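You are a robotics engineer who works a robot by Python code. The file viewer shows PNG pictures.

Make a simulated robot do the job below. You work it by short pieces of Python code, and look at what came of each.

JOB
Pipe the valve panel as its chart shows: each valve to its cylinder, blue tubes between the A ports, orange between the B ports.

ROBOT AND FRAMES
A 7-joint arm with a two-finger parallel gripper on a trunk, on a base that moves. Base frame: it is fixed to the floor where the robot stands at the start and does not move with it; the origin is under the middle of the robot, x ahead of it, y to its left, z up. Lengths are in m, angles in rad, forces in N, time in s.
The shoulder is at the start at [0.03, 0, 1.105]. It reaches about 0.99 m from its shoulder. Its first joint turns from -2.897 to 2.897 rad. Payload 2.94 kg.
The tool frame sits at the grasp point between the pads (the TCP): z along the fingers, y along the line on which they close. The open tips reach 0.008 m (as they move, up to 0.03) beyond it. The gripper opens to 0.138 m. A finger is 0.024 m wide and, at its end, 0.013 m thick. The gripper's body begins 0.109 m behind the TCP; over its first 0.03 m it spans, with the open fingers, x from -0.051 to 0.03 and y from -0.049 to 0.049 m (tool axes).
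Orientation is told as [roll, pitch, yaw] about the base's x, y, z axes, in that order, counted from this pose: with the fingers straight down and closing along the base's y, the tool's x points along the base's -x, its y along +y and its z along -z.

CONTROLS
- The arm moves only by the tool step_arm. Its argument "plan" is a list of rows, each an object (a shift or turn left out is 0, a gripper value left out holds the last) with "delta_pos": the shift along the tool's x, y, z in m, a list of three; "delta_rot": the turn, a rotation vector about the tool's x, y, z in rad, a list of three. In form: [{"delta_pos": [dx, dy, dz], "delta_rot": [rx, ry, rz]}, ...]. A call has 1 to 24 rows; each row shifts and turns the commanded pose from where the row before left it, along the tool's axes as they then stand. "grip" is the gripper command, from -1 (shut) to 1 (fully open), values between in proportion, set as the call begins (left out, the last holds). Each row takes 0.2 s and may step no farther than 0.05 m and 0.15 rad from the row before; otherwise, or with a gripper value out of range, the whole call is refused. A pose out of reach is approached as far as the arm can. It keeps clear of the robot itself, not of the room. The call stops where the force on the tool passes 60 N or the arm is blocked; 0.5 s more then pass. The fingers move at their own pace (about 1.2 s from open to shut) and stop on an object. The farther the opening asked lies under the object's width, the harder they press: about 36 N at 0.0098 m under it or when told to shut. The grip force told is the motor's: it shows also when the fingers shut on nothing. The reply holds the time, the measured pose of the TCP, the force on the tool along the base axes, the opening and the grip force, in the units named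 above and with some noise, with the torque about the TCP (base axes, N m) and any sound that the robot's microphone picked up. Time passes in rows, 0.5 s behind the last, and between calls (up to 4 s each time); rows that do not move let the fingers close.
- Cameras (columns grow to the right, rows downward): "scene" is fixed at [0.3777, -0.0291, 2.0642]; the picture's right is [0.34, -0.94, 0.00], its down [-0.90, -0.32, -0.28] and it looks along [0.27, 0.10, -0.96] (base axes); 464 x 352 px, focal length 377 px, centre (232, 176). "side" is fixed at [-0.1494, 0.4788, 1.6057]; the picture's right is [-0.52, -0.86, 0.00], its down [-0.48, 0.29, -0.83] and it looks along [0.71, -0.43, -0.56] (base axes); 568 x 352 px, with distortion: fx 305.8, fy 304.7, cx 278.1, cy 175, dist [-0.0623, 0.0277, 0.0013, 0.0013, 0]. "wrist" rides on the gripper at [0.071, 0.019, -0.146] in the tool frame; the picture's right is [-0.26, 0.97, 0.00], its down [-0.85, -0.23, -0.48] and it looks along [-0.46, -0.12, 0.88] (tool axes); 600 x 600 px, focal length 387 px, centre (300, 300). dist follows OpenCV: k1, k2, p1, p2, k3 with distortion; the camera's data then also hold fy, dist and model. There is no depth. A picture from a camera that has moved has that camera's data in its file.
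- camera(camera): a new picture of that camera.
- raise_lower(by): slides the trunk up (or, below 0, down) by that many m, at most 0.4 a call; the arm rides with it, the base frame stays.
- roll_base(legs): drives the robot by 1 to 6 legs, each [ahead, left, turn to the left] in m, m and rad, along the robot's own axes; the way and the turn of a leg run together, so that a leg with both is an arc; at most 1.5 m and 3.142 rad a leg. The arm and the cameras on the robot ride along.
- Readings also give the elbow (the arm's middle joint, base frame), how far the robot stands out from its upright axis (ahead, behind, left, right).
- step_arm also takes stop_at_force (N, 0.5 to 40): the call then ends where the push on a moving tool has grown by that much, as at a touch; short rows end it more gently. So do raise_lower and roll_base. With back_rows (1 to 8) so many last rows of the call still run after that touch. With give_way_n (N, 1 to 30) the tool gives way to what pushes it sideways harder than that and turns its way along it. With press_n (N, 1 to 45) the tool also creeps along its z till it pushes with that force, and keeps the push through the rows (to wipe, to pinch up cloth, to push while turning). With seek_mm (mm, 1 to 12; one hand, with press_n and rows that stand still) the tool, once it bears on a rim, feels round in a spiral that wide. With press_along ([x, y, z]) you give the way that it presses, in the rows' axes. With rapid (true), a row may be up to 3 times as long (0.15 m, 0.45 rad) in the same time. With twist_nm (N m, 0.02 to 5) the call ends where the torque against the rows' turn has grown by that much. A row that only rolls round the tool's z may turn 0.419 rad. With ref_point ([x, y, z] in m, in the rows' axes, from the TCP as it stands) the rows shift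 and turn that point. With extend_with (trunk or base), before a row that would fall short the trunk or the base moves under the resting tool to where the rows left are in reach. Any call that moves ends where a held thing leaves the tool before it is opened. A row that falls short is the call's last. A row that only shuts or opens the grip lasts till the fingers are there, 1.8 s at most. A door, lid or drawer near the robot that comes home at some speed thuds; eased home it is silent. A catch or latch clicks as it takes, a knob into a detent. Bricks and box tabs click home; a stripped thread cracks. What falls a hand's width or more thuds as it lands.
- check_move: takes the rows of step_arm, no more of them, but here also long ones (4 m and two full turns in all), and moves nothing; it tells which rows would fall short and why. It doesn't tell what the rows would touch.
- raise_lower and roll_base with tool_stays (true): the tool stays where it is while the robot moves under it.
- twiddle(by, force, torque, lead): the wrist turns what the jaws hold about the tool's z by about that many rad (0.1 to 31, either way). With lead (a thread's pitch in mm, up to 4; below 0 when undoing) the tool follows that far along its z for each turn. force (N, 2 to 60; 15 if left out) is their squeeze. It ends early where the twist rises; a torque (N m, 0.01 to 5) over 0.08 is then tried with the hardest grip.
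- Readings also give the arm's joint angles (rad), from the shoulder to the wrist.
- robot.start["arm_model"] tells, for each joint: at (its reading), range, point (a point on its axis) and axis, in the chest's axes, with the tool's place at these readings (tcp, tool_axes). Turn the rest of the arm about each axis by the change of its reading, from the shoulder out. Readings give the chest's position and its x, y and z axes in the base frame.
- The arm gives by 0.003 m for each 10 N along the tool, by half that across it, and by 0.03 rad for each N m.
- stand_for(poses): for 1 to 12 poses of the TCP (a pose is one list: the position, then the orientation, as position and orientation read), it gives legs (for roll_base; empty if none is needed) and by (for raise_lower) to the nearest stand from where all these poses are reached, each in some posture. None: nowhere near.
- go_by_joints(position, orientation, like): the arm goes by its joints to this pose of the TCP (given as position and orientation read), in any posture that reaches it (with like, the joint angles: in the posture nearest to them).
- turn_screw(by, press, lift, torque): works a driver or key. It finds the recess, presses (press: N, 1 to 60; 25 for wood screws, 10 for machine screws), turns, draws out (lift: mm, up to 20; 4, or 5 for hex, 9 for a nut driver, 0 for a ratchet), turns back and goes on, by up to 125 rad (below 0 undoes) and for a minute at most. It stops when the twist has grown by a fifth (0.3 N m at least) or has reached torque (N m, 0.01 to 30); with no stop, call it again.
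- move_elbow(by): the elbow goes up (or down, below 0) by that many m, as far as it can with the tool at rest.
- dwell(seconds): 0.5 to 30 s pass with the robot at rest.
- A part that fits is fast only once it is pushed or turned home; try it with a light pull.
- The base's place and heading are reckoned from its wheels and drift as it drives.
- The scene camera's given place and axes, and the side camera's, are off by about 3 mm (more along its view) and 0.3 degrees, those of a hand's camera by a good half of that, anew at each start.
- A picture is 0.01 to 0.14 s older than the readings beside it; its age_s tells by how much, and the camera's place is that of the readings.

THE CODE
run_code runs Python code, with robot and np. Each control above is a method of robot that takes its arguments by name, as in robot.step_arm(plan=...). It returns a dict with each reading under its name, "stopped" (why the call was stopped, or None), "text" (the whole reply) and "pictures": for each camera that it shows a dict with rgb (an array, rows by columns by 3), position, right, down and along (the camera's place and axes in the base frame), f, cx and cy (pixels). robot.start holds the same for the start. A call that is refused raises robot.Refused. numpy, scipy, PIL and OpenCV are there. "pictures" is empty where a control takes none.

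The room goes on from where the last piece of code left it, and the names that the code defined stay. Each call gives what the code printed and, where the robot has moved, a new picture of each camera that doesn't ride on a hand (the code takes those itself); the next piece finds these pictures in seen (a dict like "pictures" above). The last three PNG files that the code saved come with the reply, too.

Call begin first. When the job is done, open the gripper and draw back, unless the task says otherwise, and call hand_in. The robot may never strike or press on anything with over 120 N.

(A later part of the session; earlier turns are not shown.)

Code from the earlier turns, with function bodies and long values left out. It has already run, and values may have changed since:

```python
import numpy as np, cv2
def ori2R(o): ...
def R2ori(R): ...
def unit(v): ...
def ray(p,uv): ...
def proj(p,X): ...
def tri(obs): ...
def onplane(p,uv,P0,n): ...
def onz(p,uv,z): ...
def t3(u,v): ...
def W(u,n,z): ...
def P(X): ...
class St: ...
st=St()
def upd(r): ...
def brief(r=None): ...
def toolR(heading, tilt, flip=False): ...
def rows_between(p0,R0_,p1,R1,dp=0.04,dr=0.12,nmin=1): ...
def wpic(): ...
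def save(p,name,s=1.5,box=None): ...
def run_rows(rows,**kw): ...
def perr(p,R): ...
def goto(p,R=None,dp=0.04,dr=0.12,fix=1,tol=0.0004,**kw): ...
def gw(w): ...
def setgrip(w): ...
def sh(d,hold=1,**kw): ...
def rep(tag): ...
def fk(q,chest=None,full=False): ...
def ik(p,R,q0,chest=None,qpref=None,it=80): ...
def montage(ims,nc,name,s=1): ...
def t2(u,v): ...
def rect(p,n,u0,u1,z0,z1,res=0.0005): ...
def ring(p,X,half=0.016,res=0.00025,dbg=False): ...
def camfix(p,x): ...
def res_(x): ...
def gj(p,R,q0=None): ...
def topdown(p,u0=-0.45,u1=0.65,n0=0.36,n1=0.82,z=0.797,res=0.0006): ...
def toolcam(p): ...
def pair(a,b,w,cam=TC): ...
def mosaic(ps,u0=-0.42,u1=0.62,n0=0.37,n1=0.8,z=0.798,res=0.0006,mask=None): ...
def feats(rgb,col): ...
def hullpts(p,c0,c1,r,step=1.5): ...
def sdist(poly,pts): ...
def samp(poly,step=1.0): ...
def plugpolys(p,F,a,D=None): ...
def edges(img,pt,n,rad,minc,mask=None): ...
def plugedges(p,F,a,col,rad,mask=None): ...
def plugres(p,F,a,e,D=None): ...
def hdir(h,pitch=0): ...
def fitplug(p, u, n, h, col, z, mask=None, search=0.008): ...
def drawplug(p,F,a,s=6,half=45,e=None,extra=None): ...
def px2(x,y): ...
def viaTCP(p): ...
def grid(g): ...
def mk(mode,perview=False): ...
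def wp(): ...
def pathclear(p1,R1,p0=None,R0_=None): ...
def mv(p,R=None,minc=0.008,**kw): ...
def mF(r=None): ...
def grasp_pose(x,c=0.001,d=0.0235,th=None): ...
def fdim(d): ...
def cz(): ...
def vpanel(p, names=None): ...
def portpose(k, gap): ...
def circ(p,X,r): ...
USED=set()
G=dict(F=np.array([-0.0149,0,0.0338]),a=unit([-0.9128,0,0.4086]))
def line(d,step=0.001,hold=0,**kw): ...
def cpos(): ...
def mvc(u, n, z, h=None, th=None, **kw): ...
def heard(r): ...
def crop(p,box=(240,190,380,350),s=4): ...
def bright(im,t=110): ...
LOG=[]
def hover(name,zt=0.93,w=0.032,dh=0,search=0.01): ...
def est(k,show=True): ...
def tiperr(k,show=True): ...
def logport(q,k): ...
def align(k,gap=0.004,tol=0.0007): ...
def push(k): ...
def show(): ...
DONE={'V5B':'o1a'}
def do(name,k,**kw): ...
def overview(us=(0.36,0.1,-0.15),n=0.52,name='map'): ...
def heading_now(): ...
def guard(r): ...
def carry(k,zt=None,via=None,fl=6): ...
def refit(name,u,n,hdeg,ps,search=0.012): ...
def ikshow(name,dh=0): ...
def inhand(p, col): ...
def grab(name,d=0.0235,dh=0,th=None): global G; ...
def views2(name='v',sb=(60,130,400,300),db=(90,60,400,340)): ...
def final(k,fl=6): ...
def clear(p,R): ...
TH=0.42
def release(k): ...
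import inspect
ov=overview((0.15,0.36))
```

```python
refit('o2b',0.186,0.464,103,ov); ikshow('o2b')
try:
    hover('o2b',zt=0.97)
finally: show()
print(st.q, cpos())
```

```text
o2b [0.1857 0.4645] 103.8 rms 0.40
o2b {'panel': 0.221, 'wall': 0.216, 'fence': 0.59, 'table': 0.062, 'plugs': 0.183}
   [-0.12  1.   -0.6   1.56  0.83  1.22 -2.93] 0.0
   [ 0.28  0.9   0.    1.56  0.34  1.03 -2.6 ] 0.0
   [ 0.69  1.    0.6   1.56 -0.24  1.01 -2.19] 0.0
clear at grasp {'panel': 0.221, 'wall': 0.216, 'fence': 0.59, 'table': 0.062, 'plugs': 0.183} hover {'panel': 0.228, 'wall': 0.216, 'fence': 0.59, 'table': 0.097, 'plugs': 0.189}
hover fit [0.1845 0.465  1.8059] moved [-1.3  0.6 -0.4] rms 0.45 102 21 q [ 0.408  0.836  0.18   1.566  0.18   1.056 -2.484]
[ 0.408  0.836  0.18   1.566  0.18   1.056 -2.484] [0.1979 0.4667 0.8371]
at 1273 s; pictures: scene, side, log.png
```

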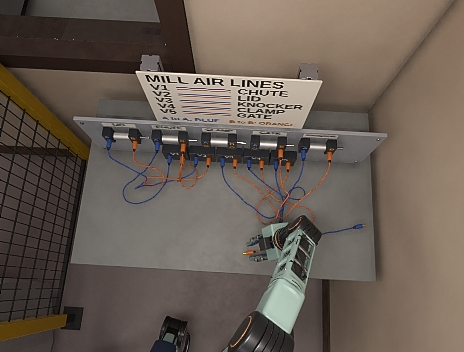

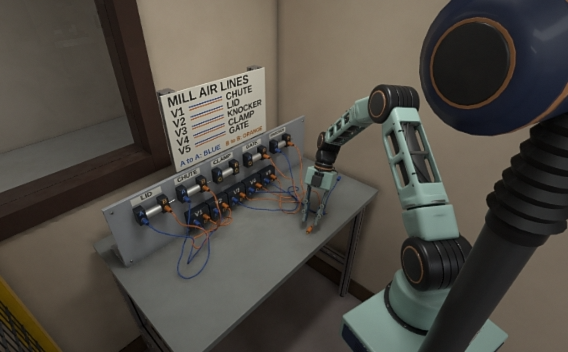

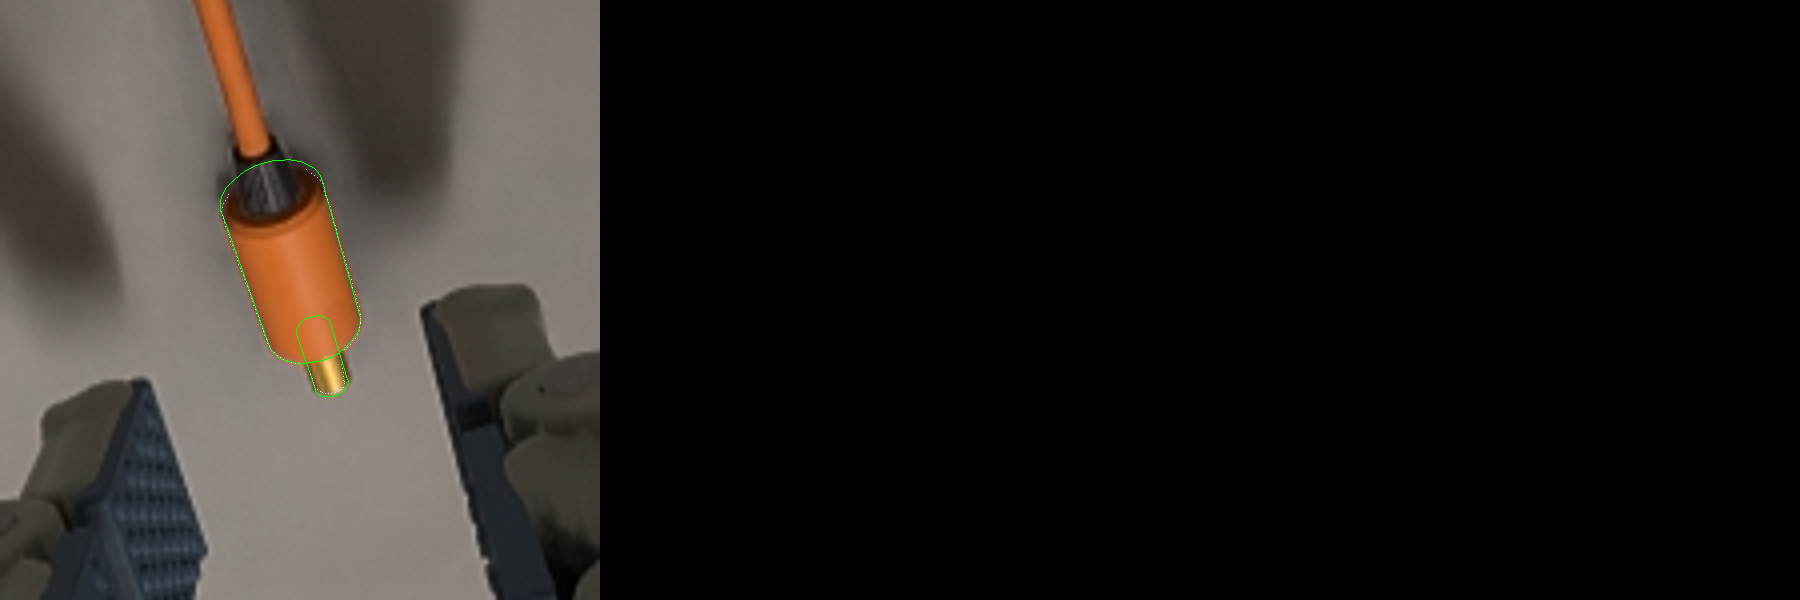

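```python
D=np.radians; kw=dict(dp=0.02,stop_at_force=5)
try:
    grab('o2b',d=0.0235)
    print(cpos(), st.q)
    guard(mvc(0.21,0.43,0.87,D(103),**kw))
    guard(mvc(0.24,0.40,0.90,D(103),**kw))
    print(cpos(), st.q, mF())
    save(wp()['rgb'],'w',1)
finally: show()
views2()
```

```text
along -0.0 side 2.5 height 6.6 yaw 0.2 F [0.2 0.2 0.1]
  along 0.6 side -1.0 height 2.9 yaw 0.3 F [ 0.1 -0.1 -0.3]
  along 0.3 side 0.2 height 2.8 yaw 0.2 F [ 0.1  0.2 -0.1]
  along -0.5 side 0.3 height 2.6 yaw 0.2 F [-1.5 -0.1  2.4]
  along -0.3 side 0.3 height 2.6 yaw 0.2 F [-0.9 -0.2  5.1]
  along -0.4 side 0.3 height 2.6 yaw 0.2 F [-0.9 -0.5  4.8]
held 0.0132 0.0132 [-0.0113  0.      0.0326] [-0.9126  0.      0.4089] slide 1.6 mm (score 61)
[0.1945 0.4674 0.8252] [ 0.412  0.859  0.187  1.569  0.178  1.031 -2.47 ]
[0.2384 0.402  0.9027] [ 0.536  0.656  0.155  1.681  0.176  1.15  -2.574] [-1.2078  0.1455 -0.5   ]
at 1291 s; pictures: scene, side, log.png, v1.png, v2.png
```

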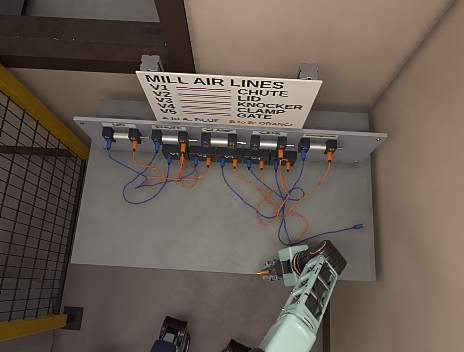

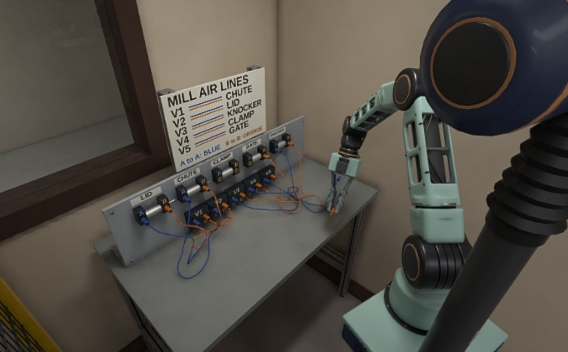

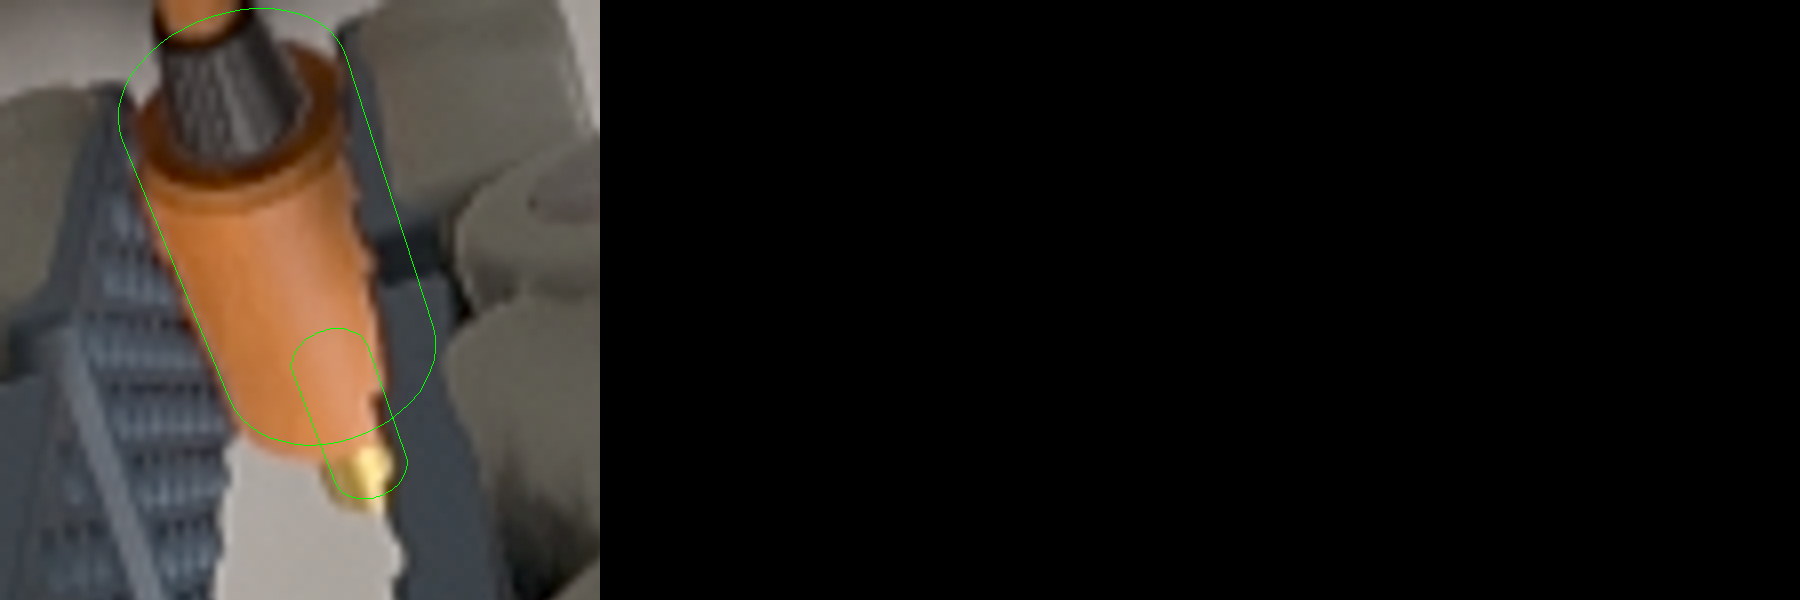

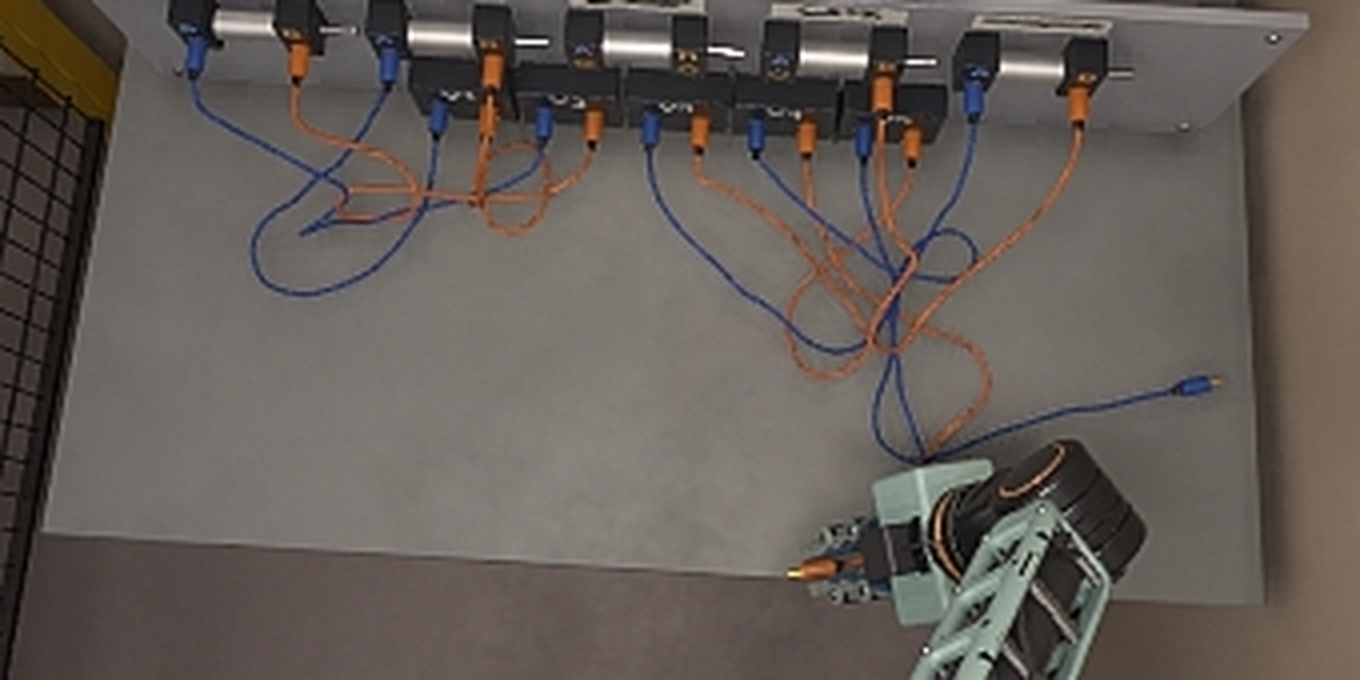

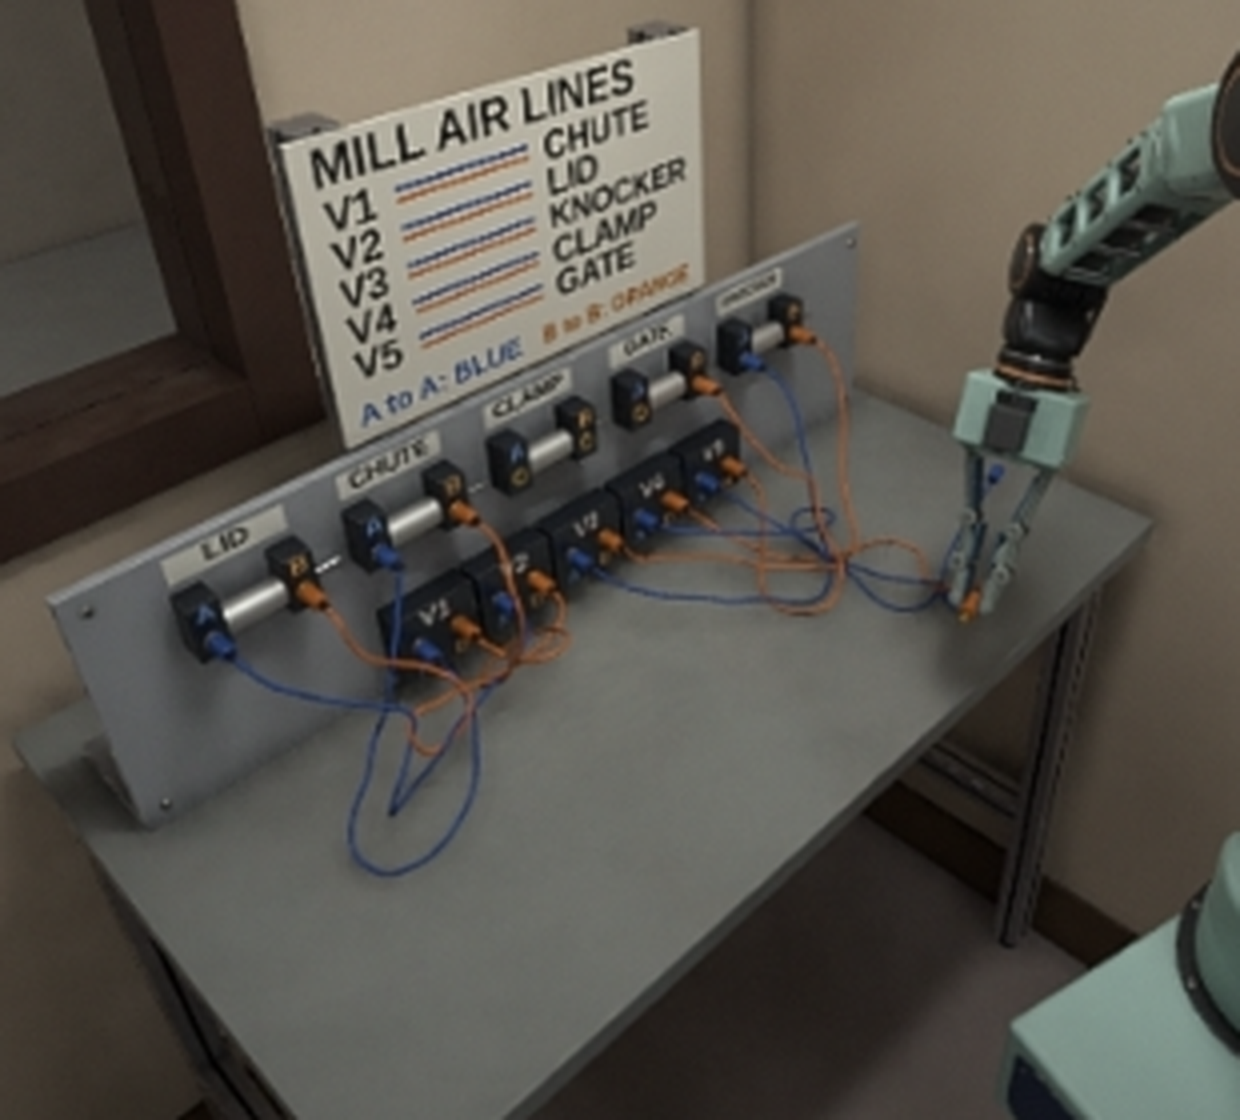

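```python
p=wp(); save(bright(p['rgb']),'w',2)
```

```text
at 1291 s; pictures: w.png
```

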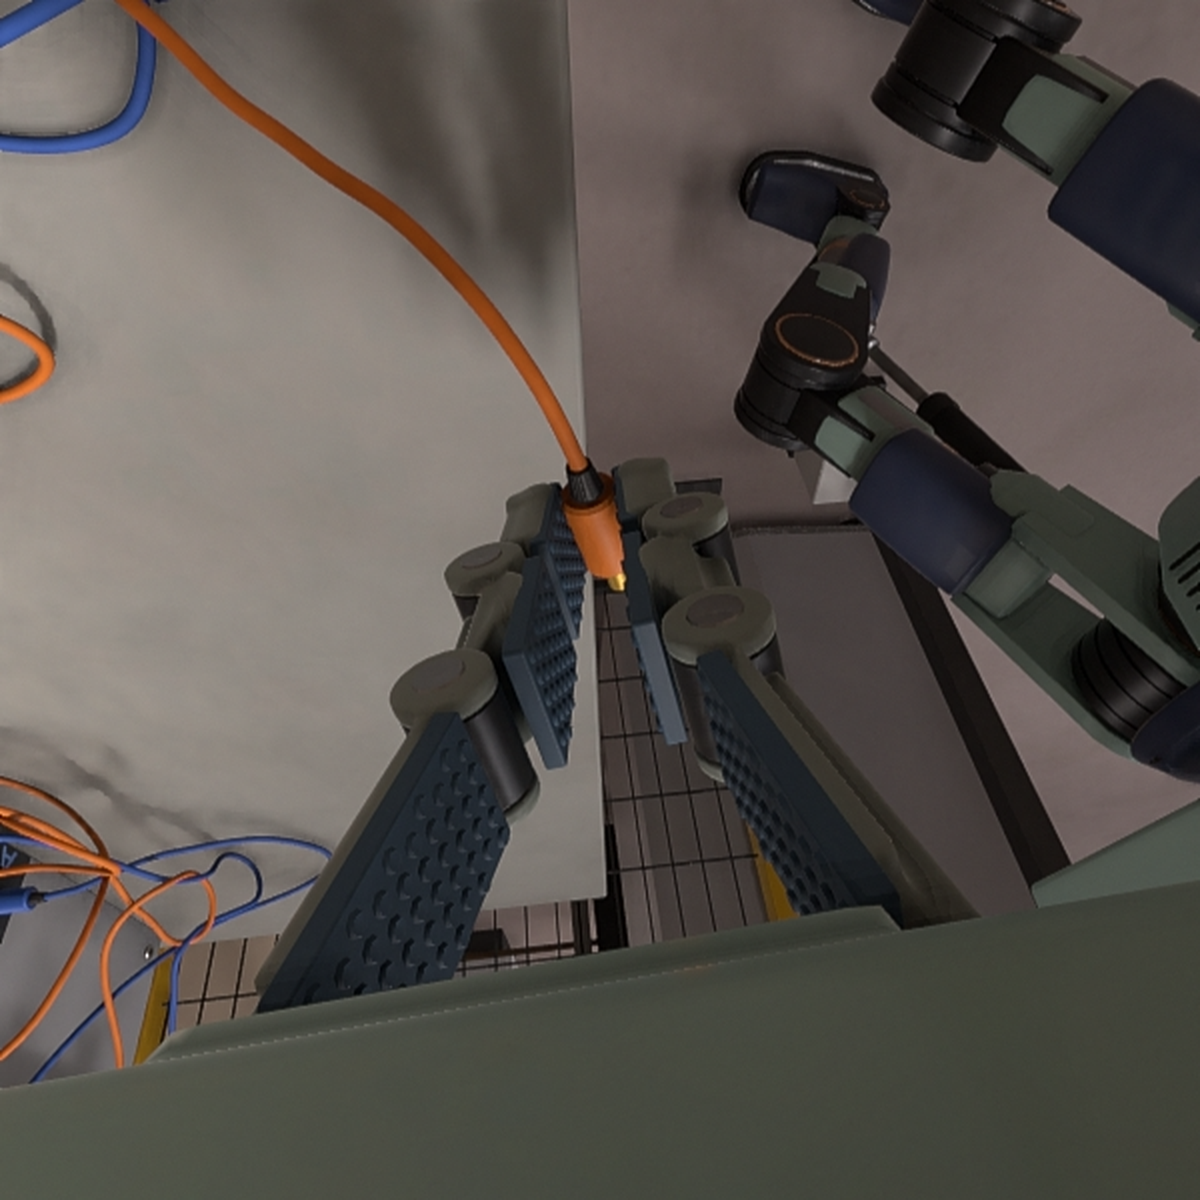

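```python
try:
    guard(mvc(0.32,0.42,0.95,D(85),**kw))
    print(cpos(), st.q, mF())
    p1=wp()
    guard(mvc(0.39,0.46,0.97,D(70),**kw))
    print(cpos(), st.q, mF())
    p2=wp()
    save(np.hstack([bright(p1['rgb']),bright(p2['rgb'])]),'w',1)
finally: pass
views2()
```

```text
[0.3214 0.4222 0.9488] [ 0.614  0.703  0.099  1.431  0.255  1.311 -2.4  ] [-1.0324 -0.3228 -1.2   ]
[0.39   0.4569 0.9691] [ 0.637  0.82   0.058  1.145  0.316  1.401 -2.189] [ 0.2433 -0.5923 -0.3   ]
at 1299 s; pictures: scene, side, w.png, v1.png, v2.png
```

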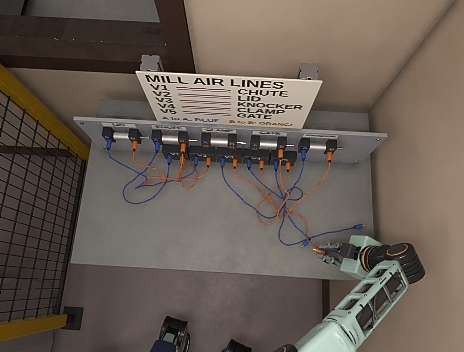

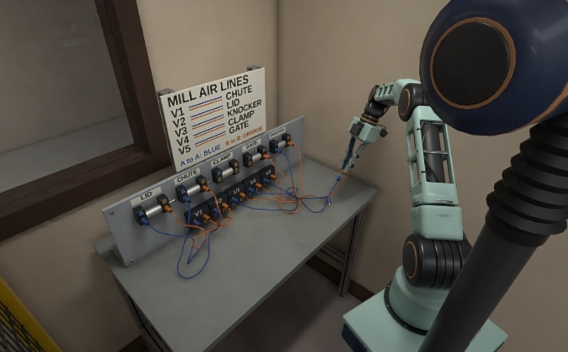

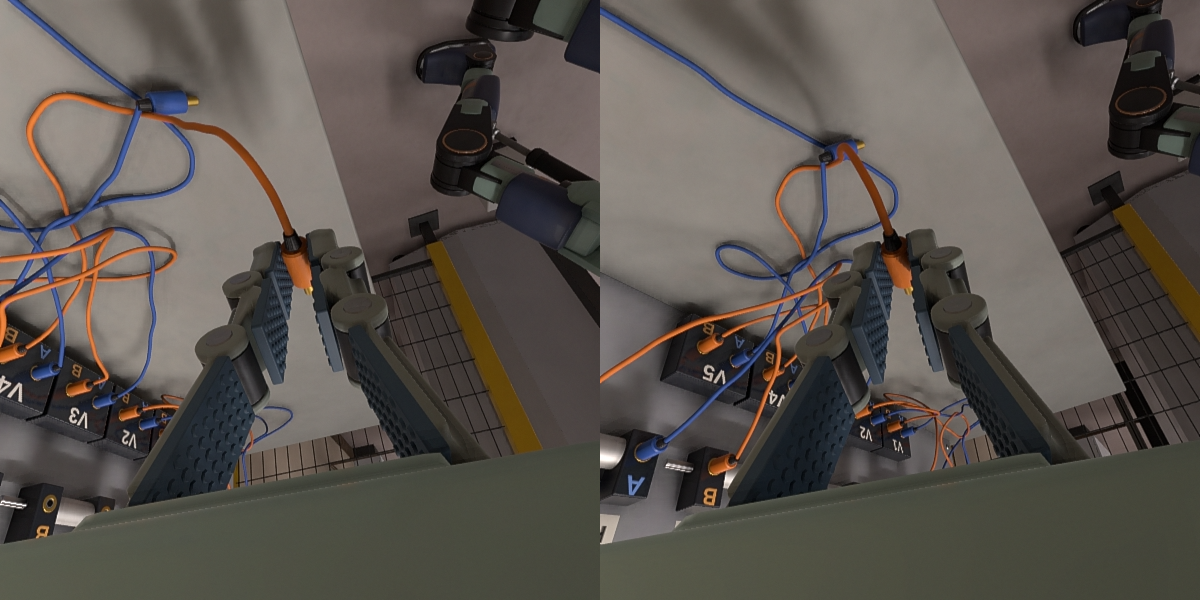

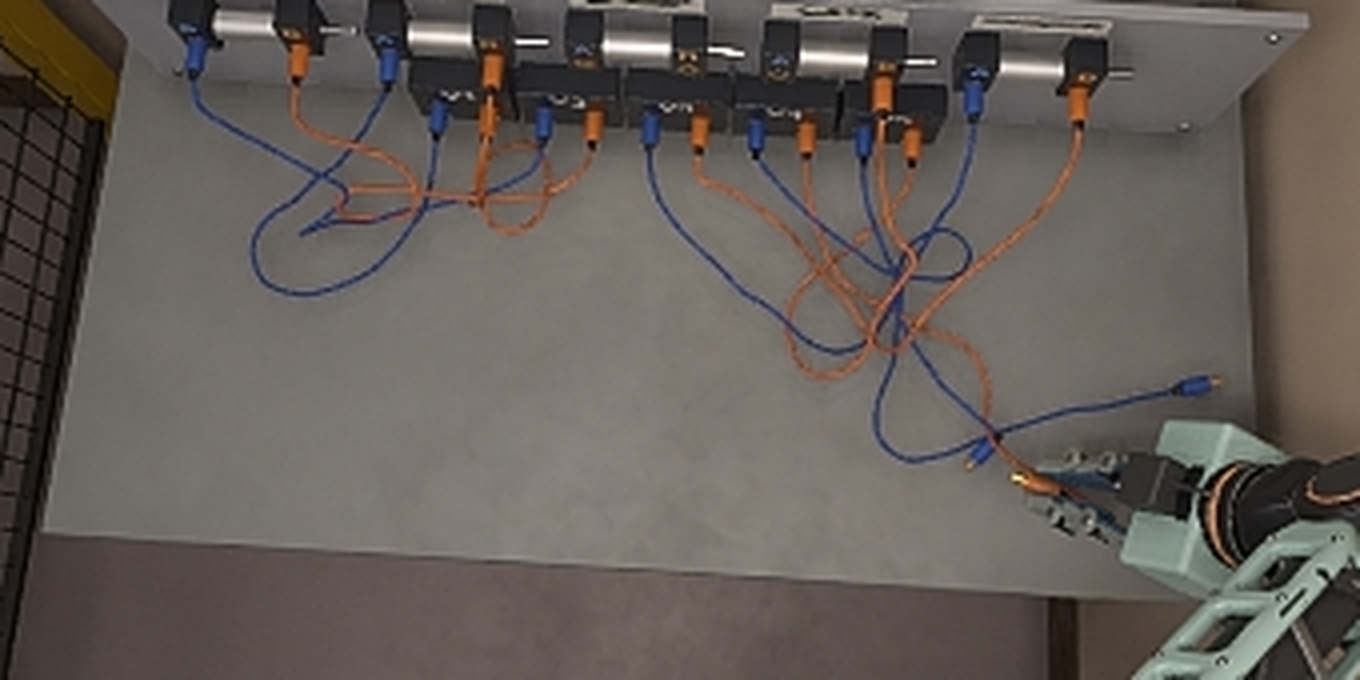

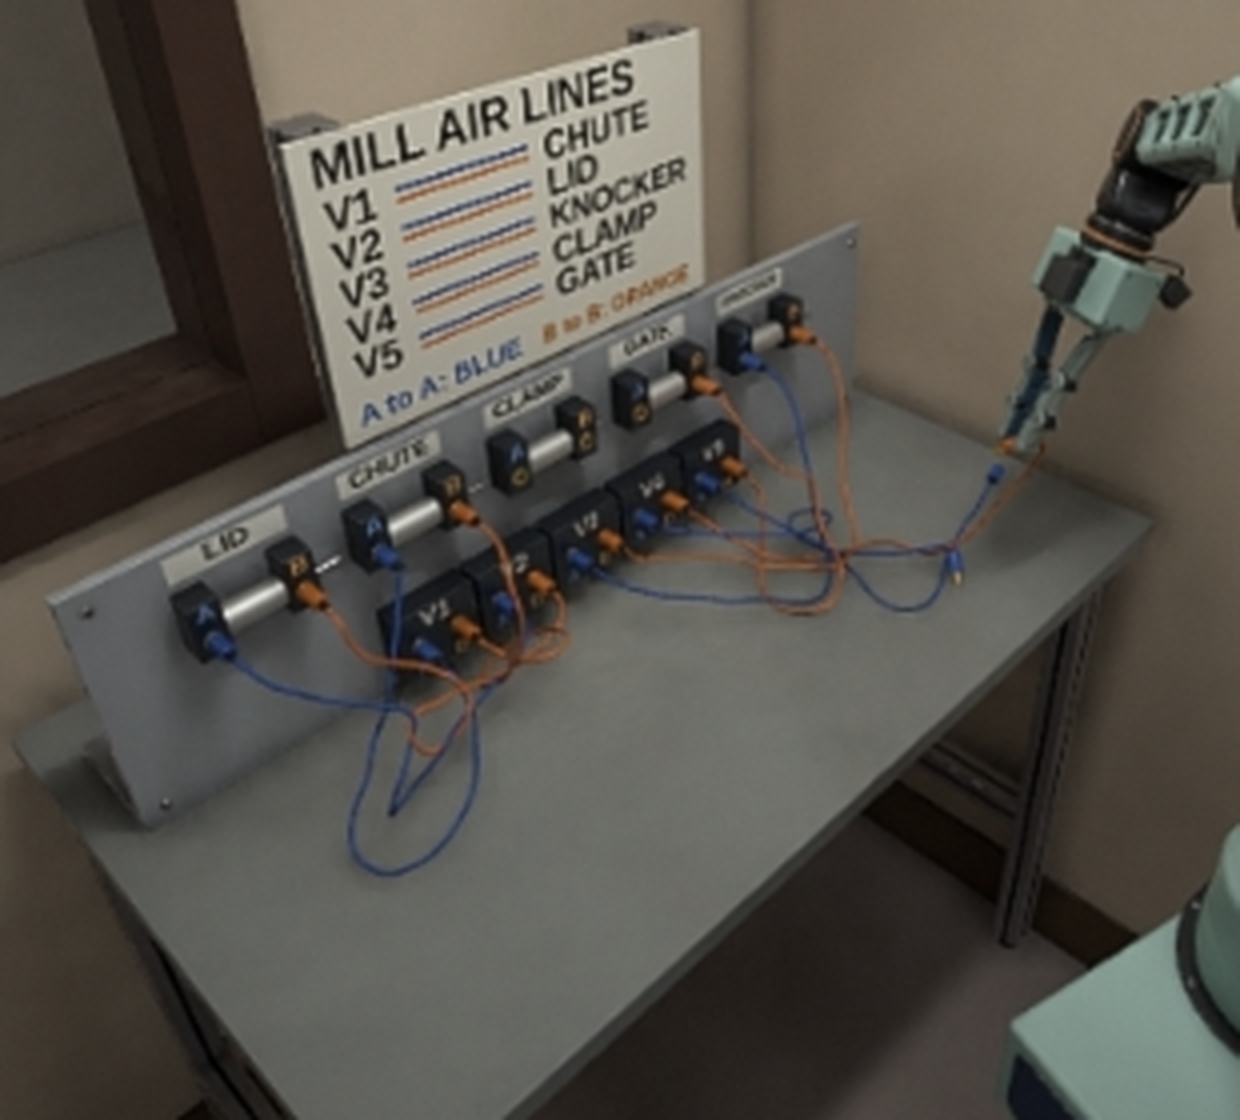

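```python
ps=[]
try:
    guard(mvc(0.44,0.48,1.0,D(35),**kw))
    print(cpos(), st.q, mF()); ps.append(wp())
    guard(mvc(0.47,0.50,1.05,D(20),**kw))
    print(cpos(), st.q, mF()); ps.append(wp())
finally:
    save(np.hstack([bright(p['rgb']) for p in ps]),'w',1)
views2()
```

```text
[0.4396 0.4821 1.0016] [ 0.628  0.766 -0.049  1.154  0.48   1.258 -1.717] [0.1173 1.1119 0.4   ]
[0.4679 0.4996 1.0489] [ 0.599  0.75  -0.105  1.044  0.499  1.271 -1.438] [-0.1871  0.7842  0.2   ]
at 1305 s; pictures: scene, side, w.png, v1.png, v2.png
```

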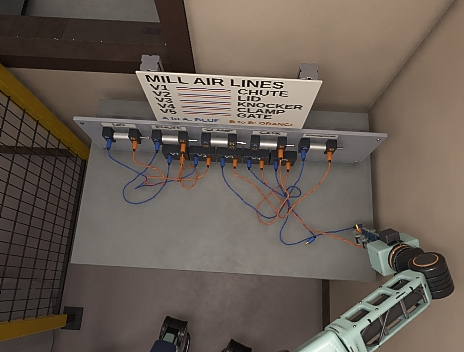

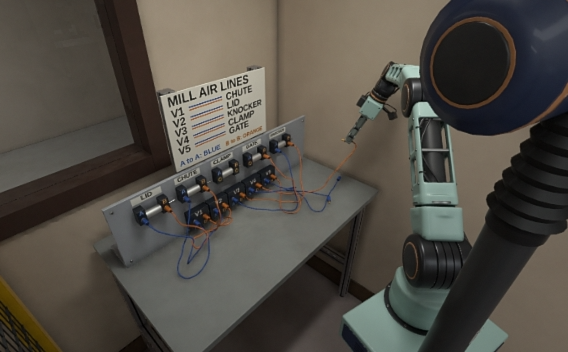

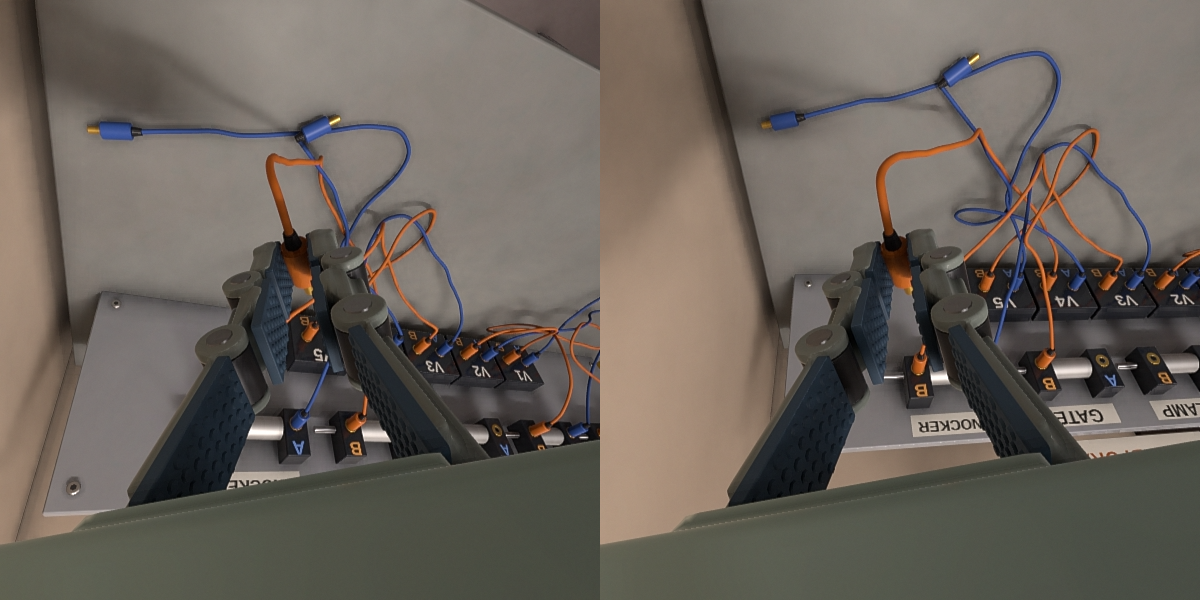

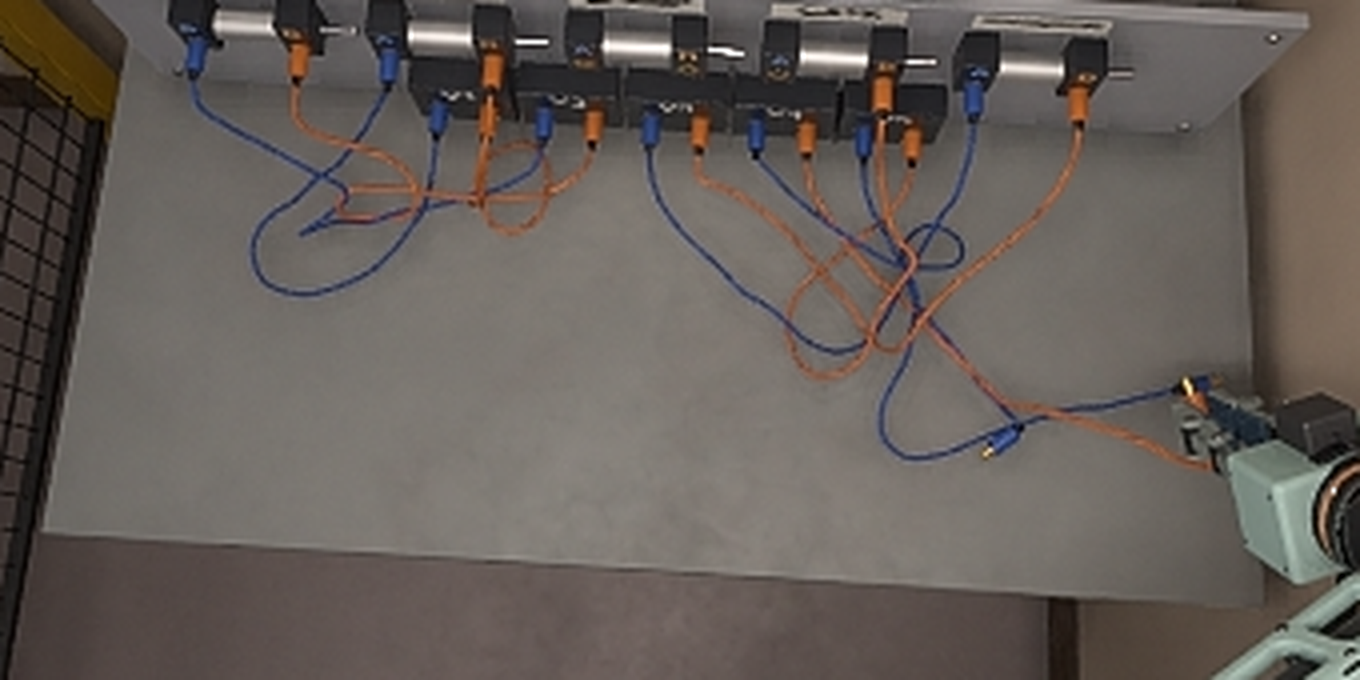

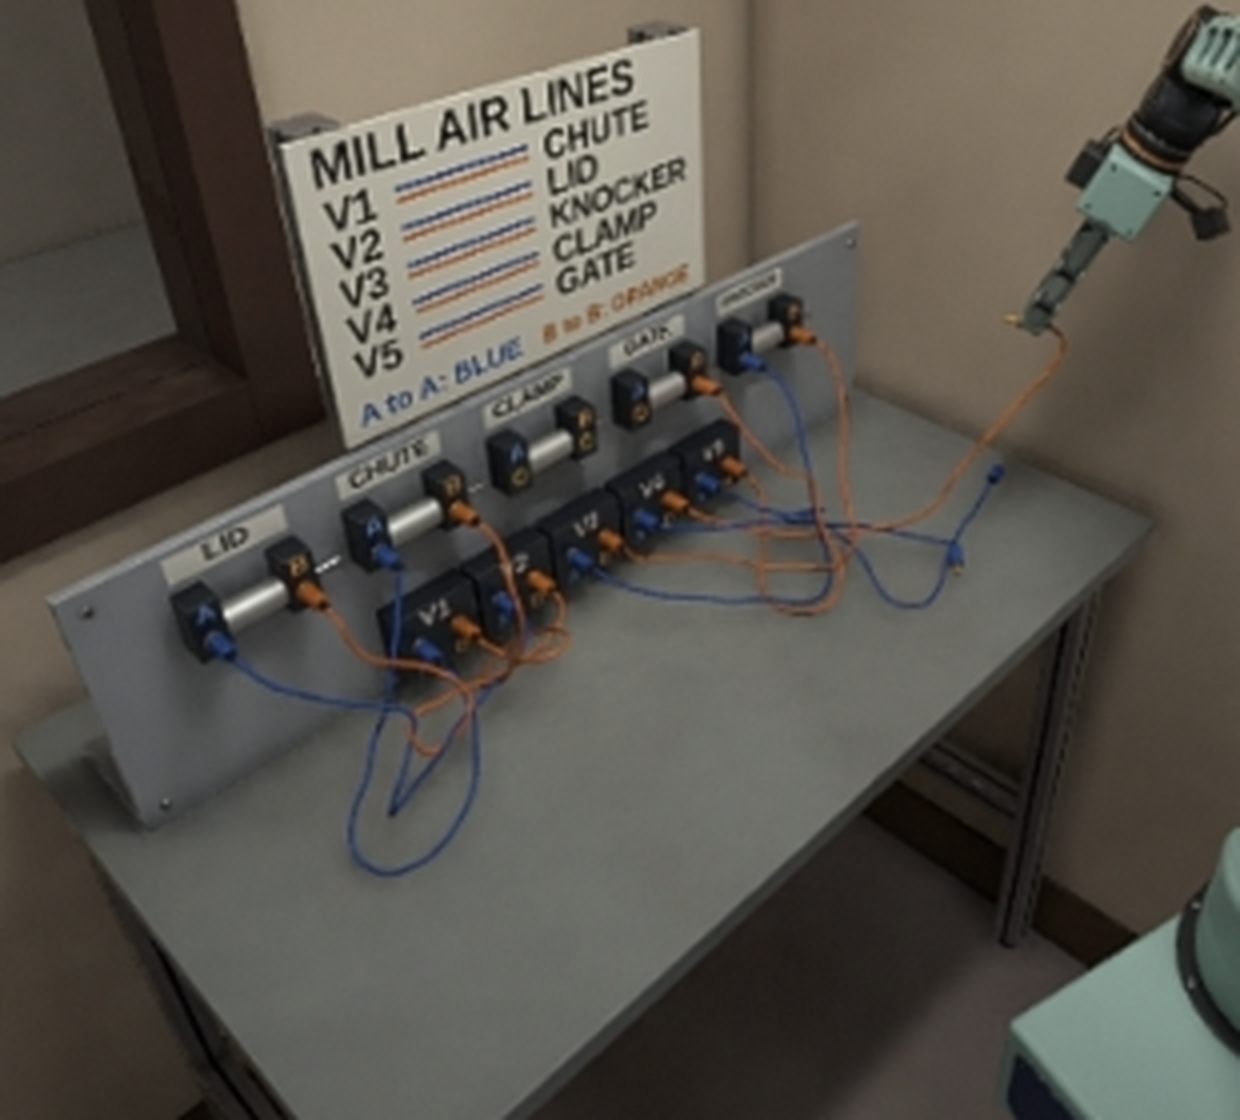

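```python
ps=[]
try:
    guard(mvc(0.33,0.52,1.03,D(20),**kw))
    print(cpos(), st.q, mF()); ps.append(wp())
    guard(mvc(0.20,0.58,1.01,D(15),**kw))
    print(cpos(), st.q, mF()); ps.append(wp())
    guard(mvc(0.12,0.64,0.99,D(0),**kw))
    print(cpos(), st.q, mF()); ps.append(wp())
finally:
    save(np.hstack([bright(p['rgb']) for p in ps]),'w',1)
views2()
```

```text
[0.3314 0.5208 1.0286] [ 0.419  0.492 -0.061  1.539  0.49   0.969 -1.351] [-0.8521 -0.063  -0.6   ]
[0.2023 0.5808 1.0129] [ 0.129  0.433 -0.068  1.684  0.457  0.761 -1.026] [-0.0679  0.1241  0.    ]
[0.1192 0.6379 0.9889] [-0.213  0.499 -0.194  1.665  0.328  0.597 -0.459] [ 0.2714 -0.4963  0.6   ]
at 1322 s; pictures: scene, side, w.png, v1.png, v2.png
```

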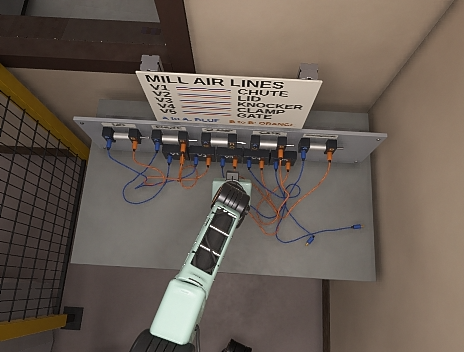

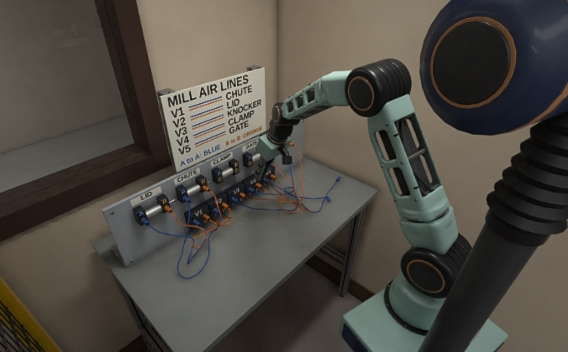

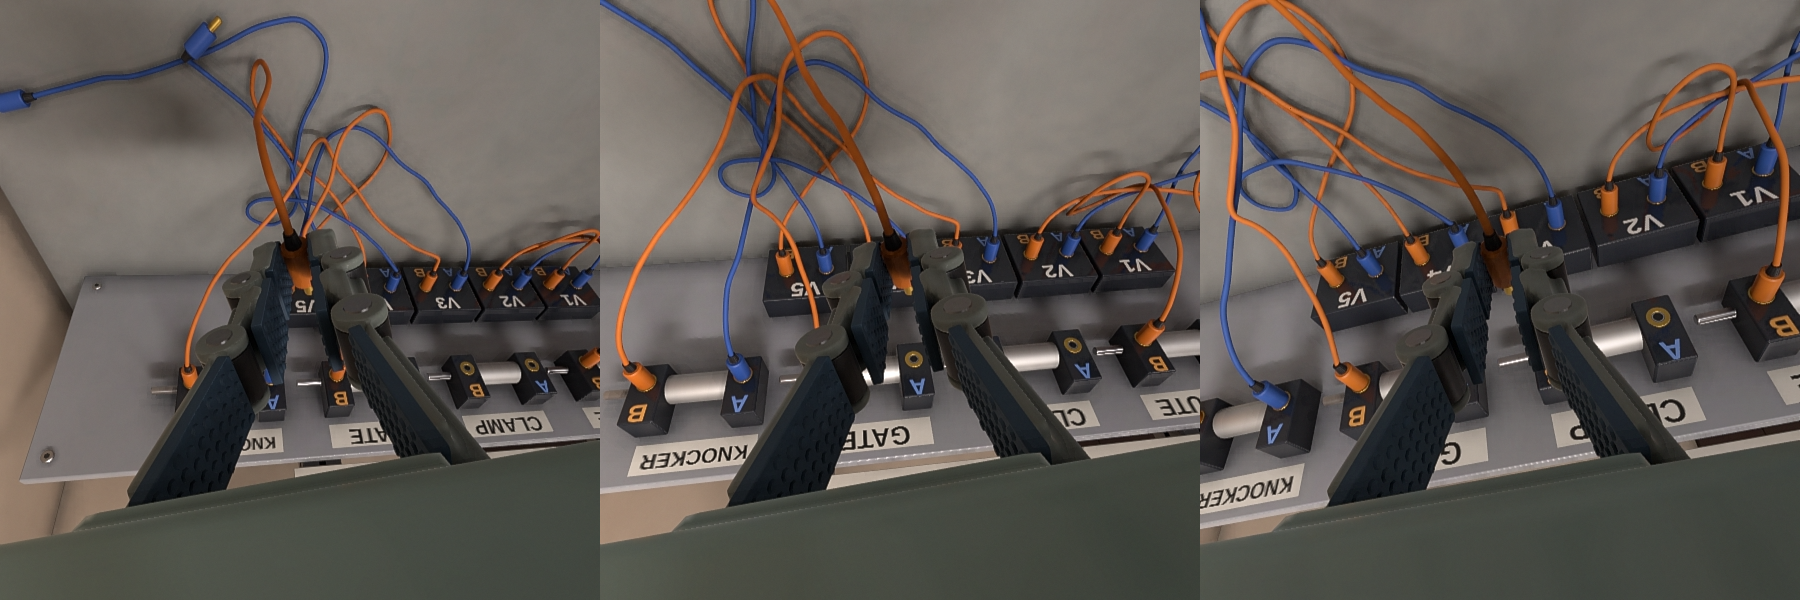

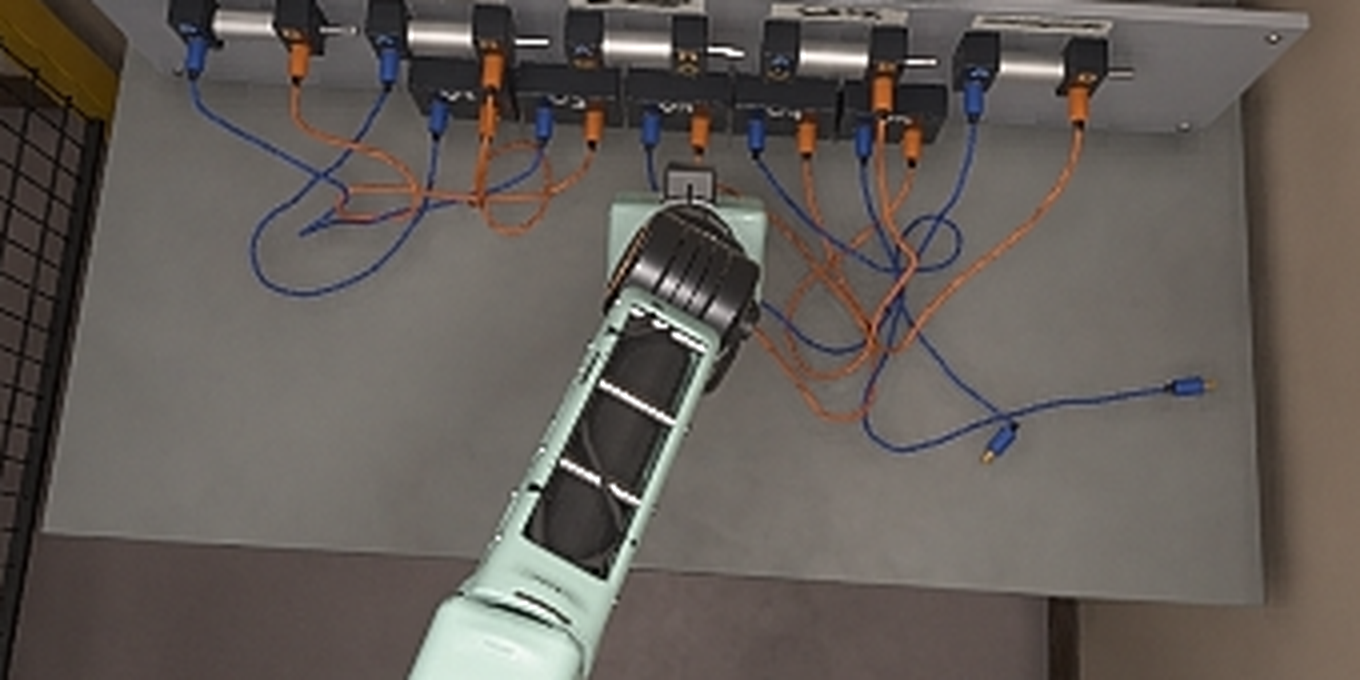

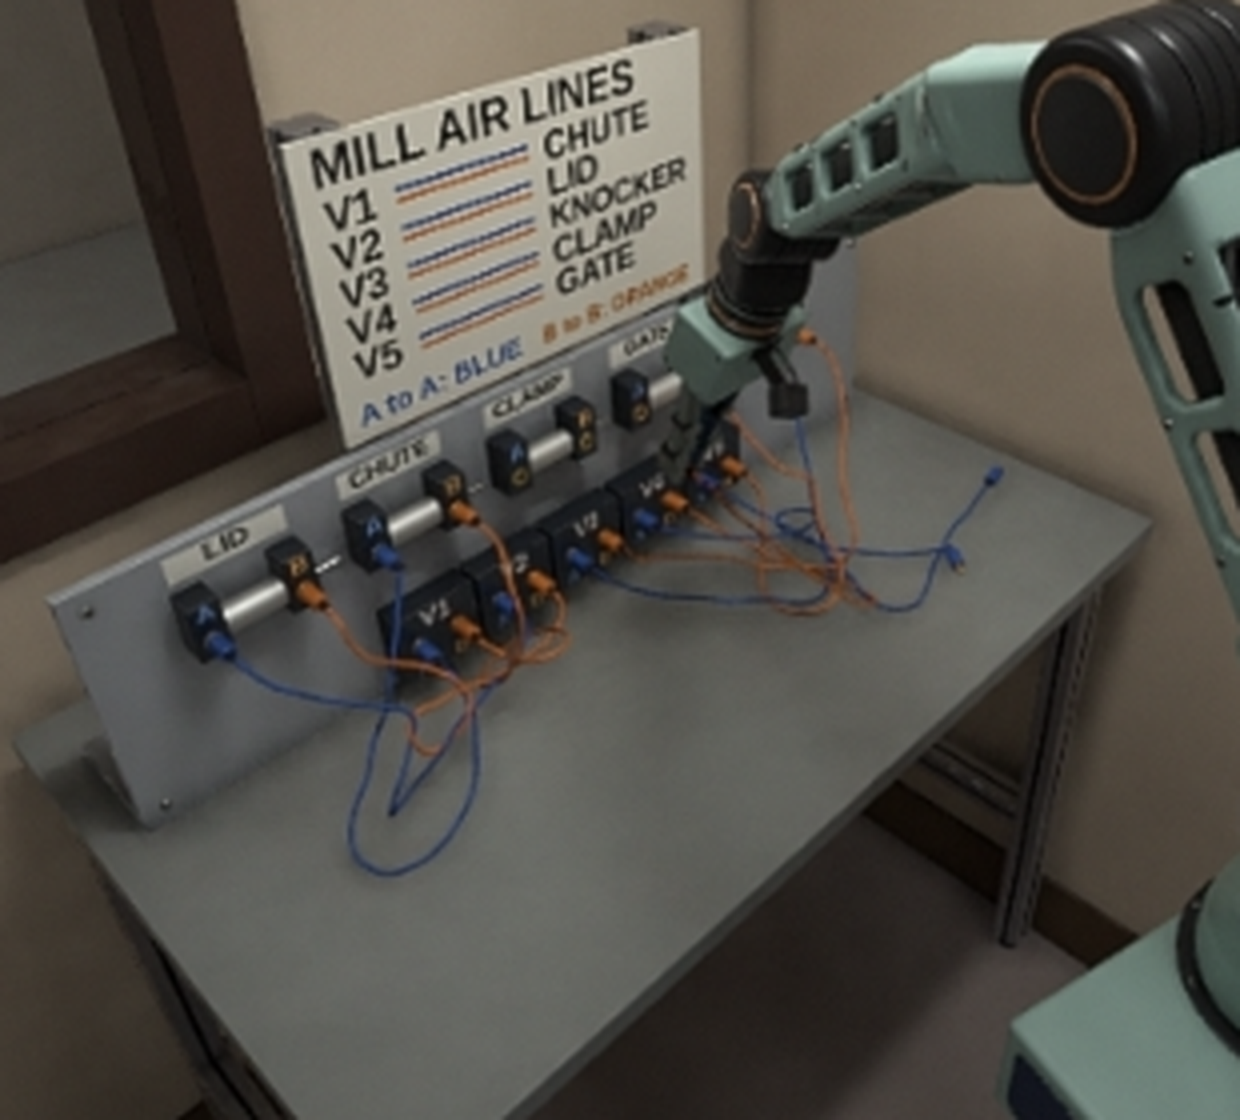

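```python
k='CLAMPB'
try:
    final(k,5); align(k); push(k); release(k)
finally: show()
```

```text
at CLAMPB q [-0.236  0.716 -0.194  1.349  0.314  0.689 -0.379] {'panel': 0.068, 'wall': 0.441, 'fence': 0.475, 'table': 0.231, 'plugs': 0.112} F [ 0.2  0.2 -1. ]
 tip tcp [ -2.  -12.6  -0.1] vis [ -1.8 -11.9   0.9] 2 rings; F [ 0.2  0.2 -1. ] w 0.0132 []
 tip tcp [ 1.  -1.8 -0.6] vis [ 0.5 -1.8 -0.6] 2 rings; F [-0.2 -0.2 -0.4] w 0.0132 []
 tip tcp [-0.2 -3.9 -0.5] vis [ 0.5 -2.9 -0.6] 2 rings; F [-0.  -0.2 -0.5] w 0.0132 []
 tip tcp [ 1.  -4.7  1.5] vis [-0.5 -4.   0.3] 2 rings; F [ 0.1 -0.3 -0.5] w 0.0132 []
 tip tcp [ 0.5  5.6 -0.5] vis [-0.2  5.9 -0.6] 2 rings; F [ 1.  -1.1 -0.8] w 0.0129 []
 tip tcp [ 0.4  5.7 -0.5] vis [-0.2  5.9 -0.6] 2 rings; F [ 1.4 -6.3  1. ] w 0.0129 []
 tip tcp [-0.5  6.7  0.1] vis [-0.2  6.7 -0.6] 2 rings; F [ 1.2 -8.2 -1.1] w 0.0129 []
 tip tcp [-0.1  7.8 -1.7] vis [-0.2  7.7 -0.6] 2 rings; F [  0.9 -11.7   1.5] w 0.0129 []
 tip tcp [ 0.8 10.3  0.3] vis [-0.2 10.5 -0.7] 2 rings; F [ 1.9 -9.   0.6] w 0.0129 ['heard: snap']
 tip tcp [ 0.7 11.8 -0.8] vis [-0.2 11.6 -0.7] 2 rings; F [  0.9 -13.    0.3] w 0.0129 []
 tip tcp [ 0.7 11.9 -0.7] vis [-0.2 11.7 -0.8] 2 rings; F [  0.9 -16.9   1. ] w 0.0129 []
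 tip tcp [ 0.8 11.8 -0.7] vis [-0.2 11.7 -0.6] 2 rings; F [ 1.  -0.8 -0.4] w 0.0129 []
 tip tcp [ 0.6 11.9 -0.6] vis [-0.2 11.7 -0.6] 2 rings; F [ 0.4  2.3 -0.6] w 0.0129 []
 tip tcp [-0.  11.3  0. ] vis [-0.1 11.6 -0.6] 2 rings; F [ 1.3  6.6 -1.2] w 0.0129 []
DONE CLAMPB o2b pull 6.6
at 1349 s; pictures: scene, side, log.png
```

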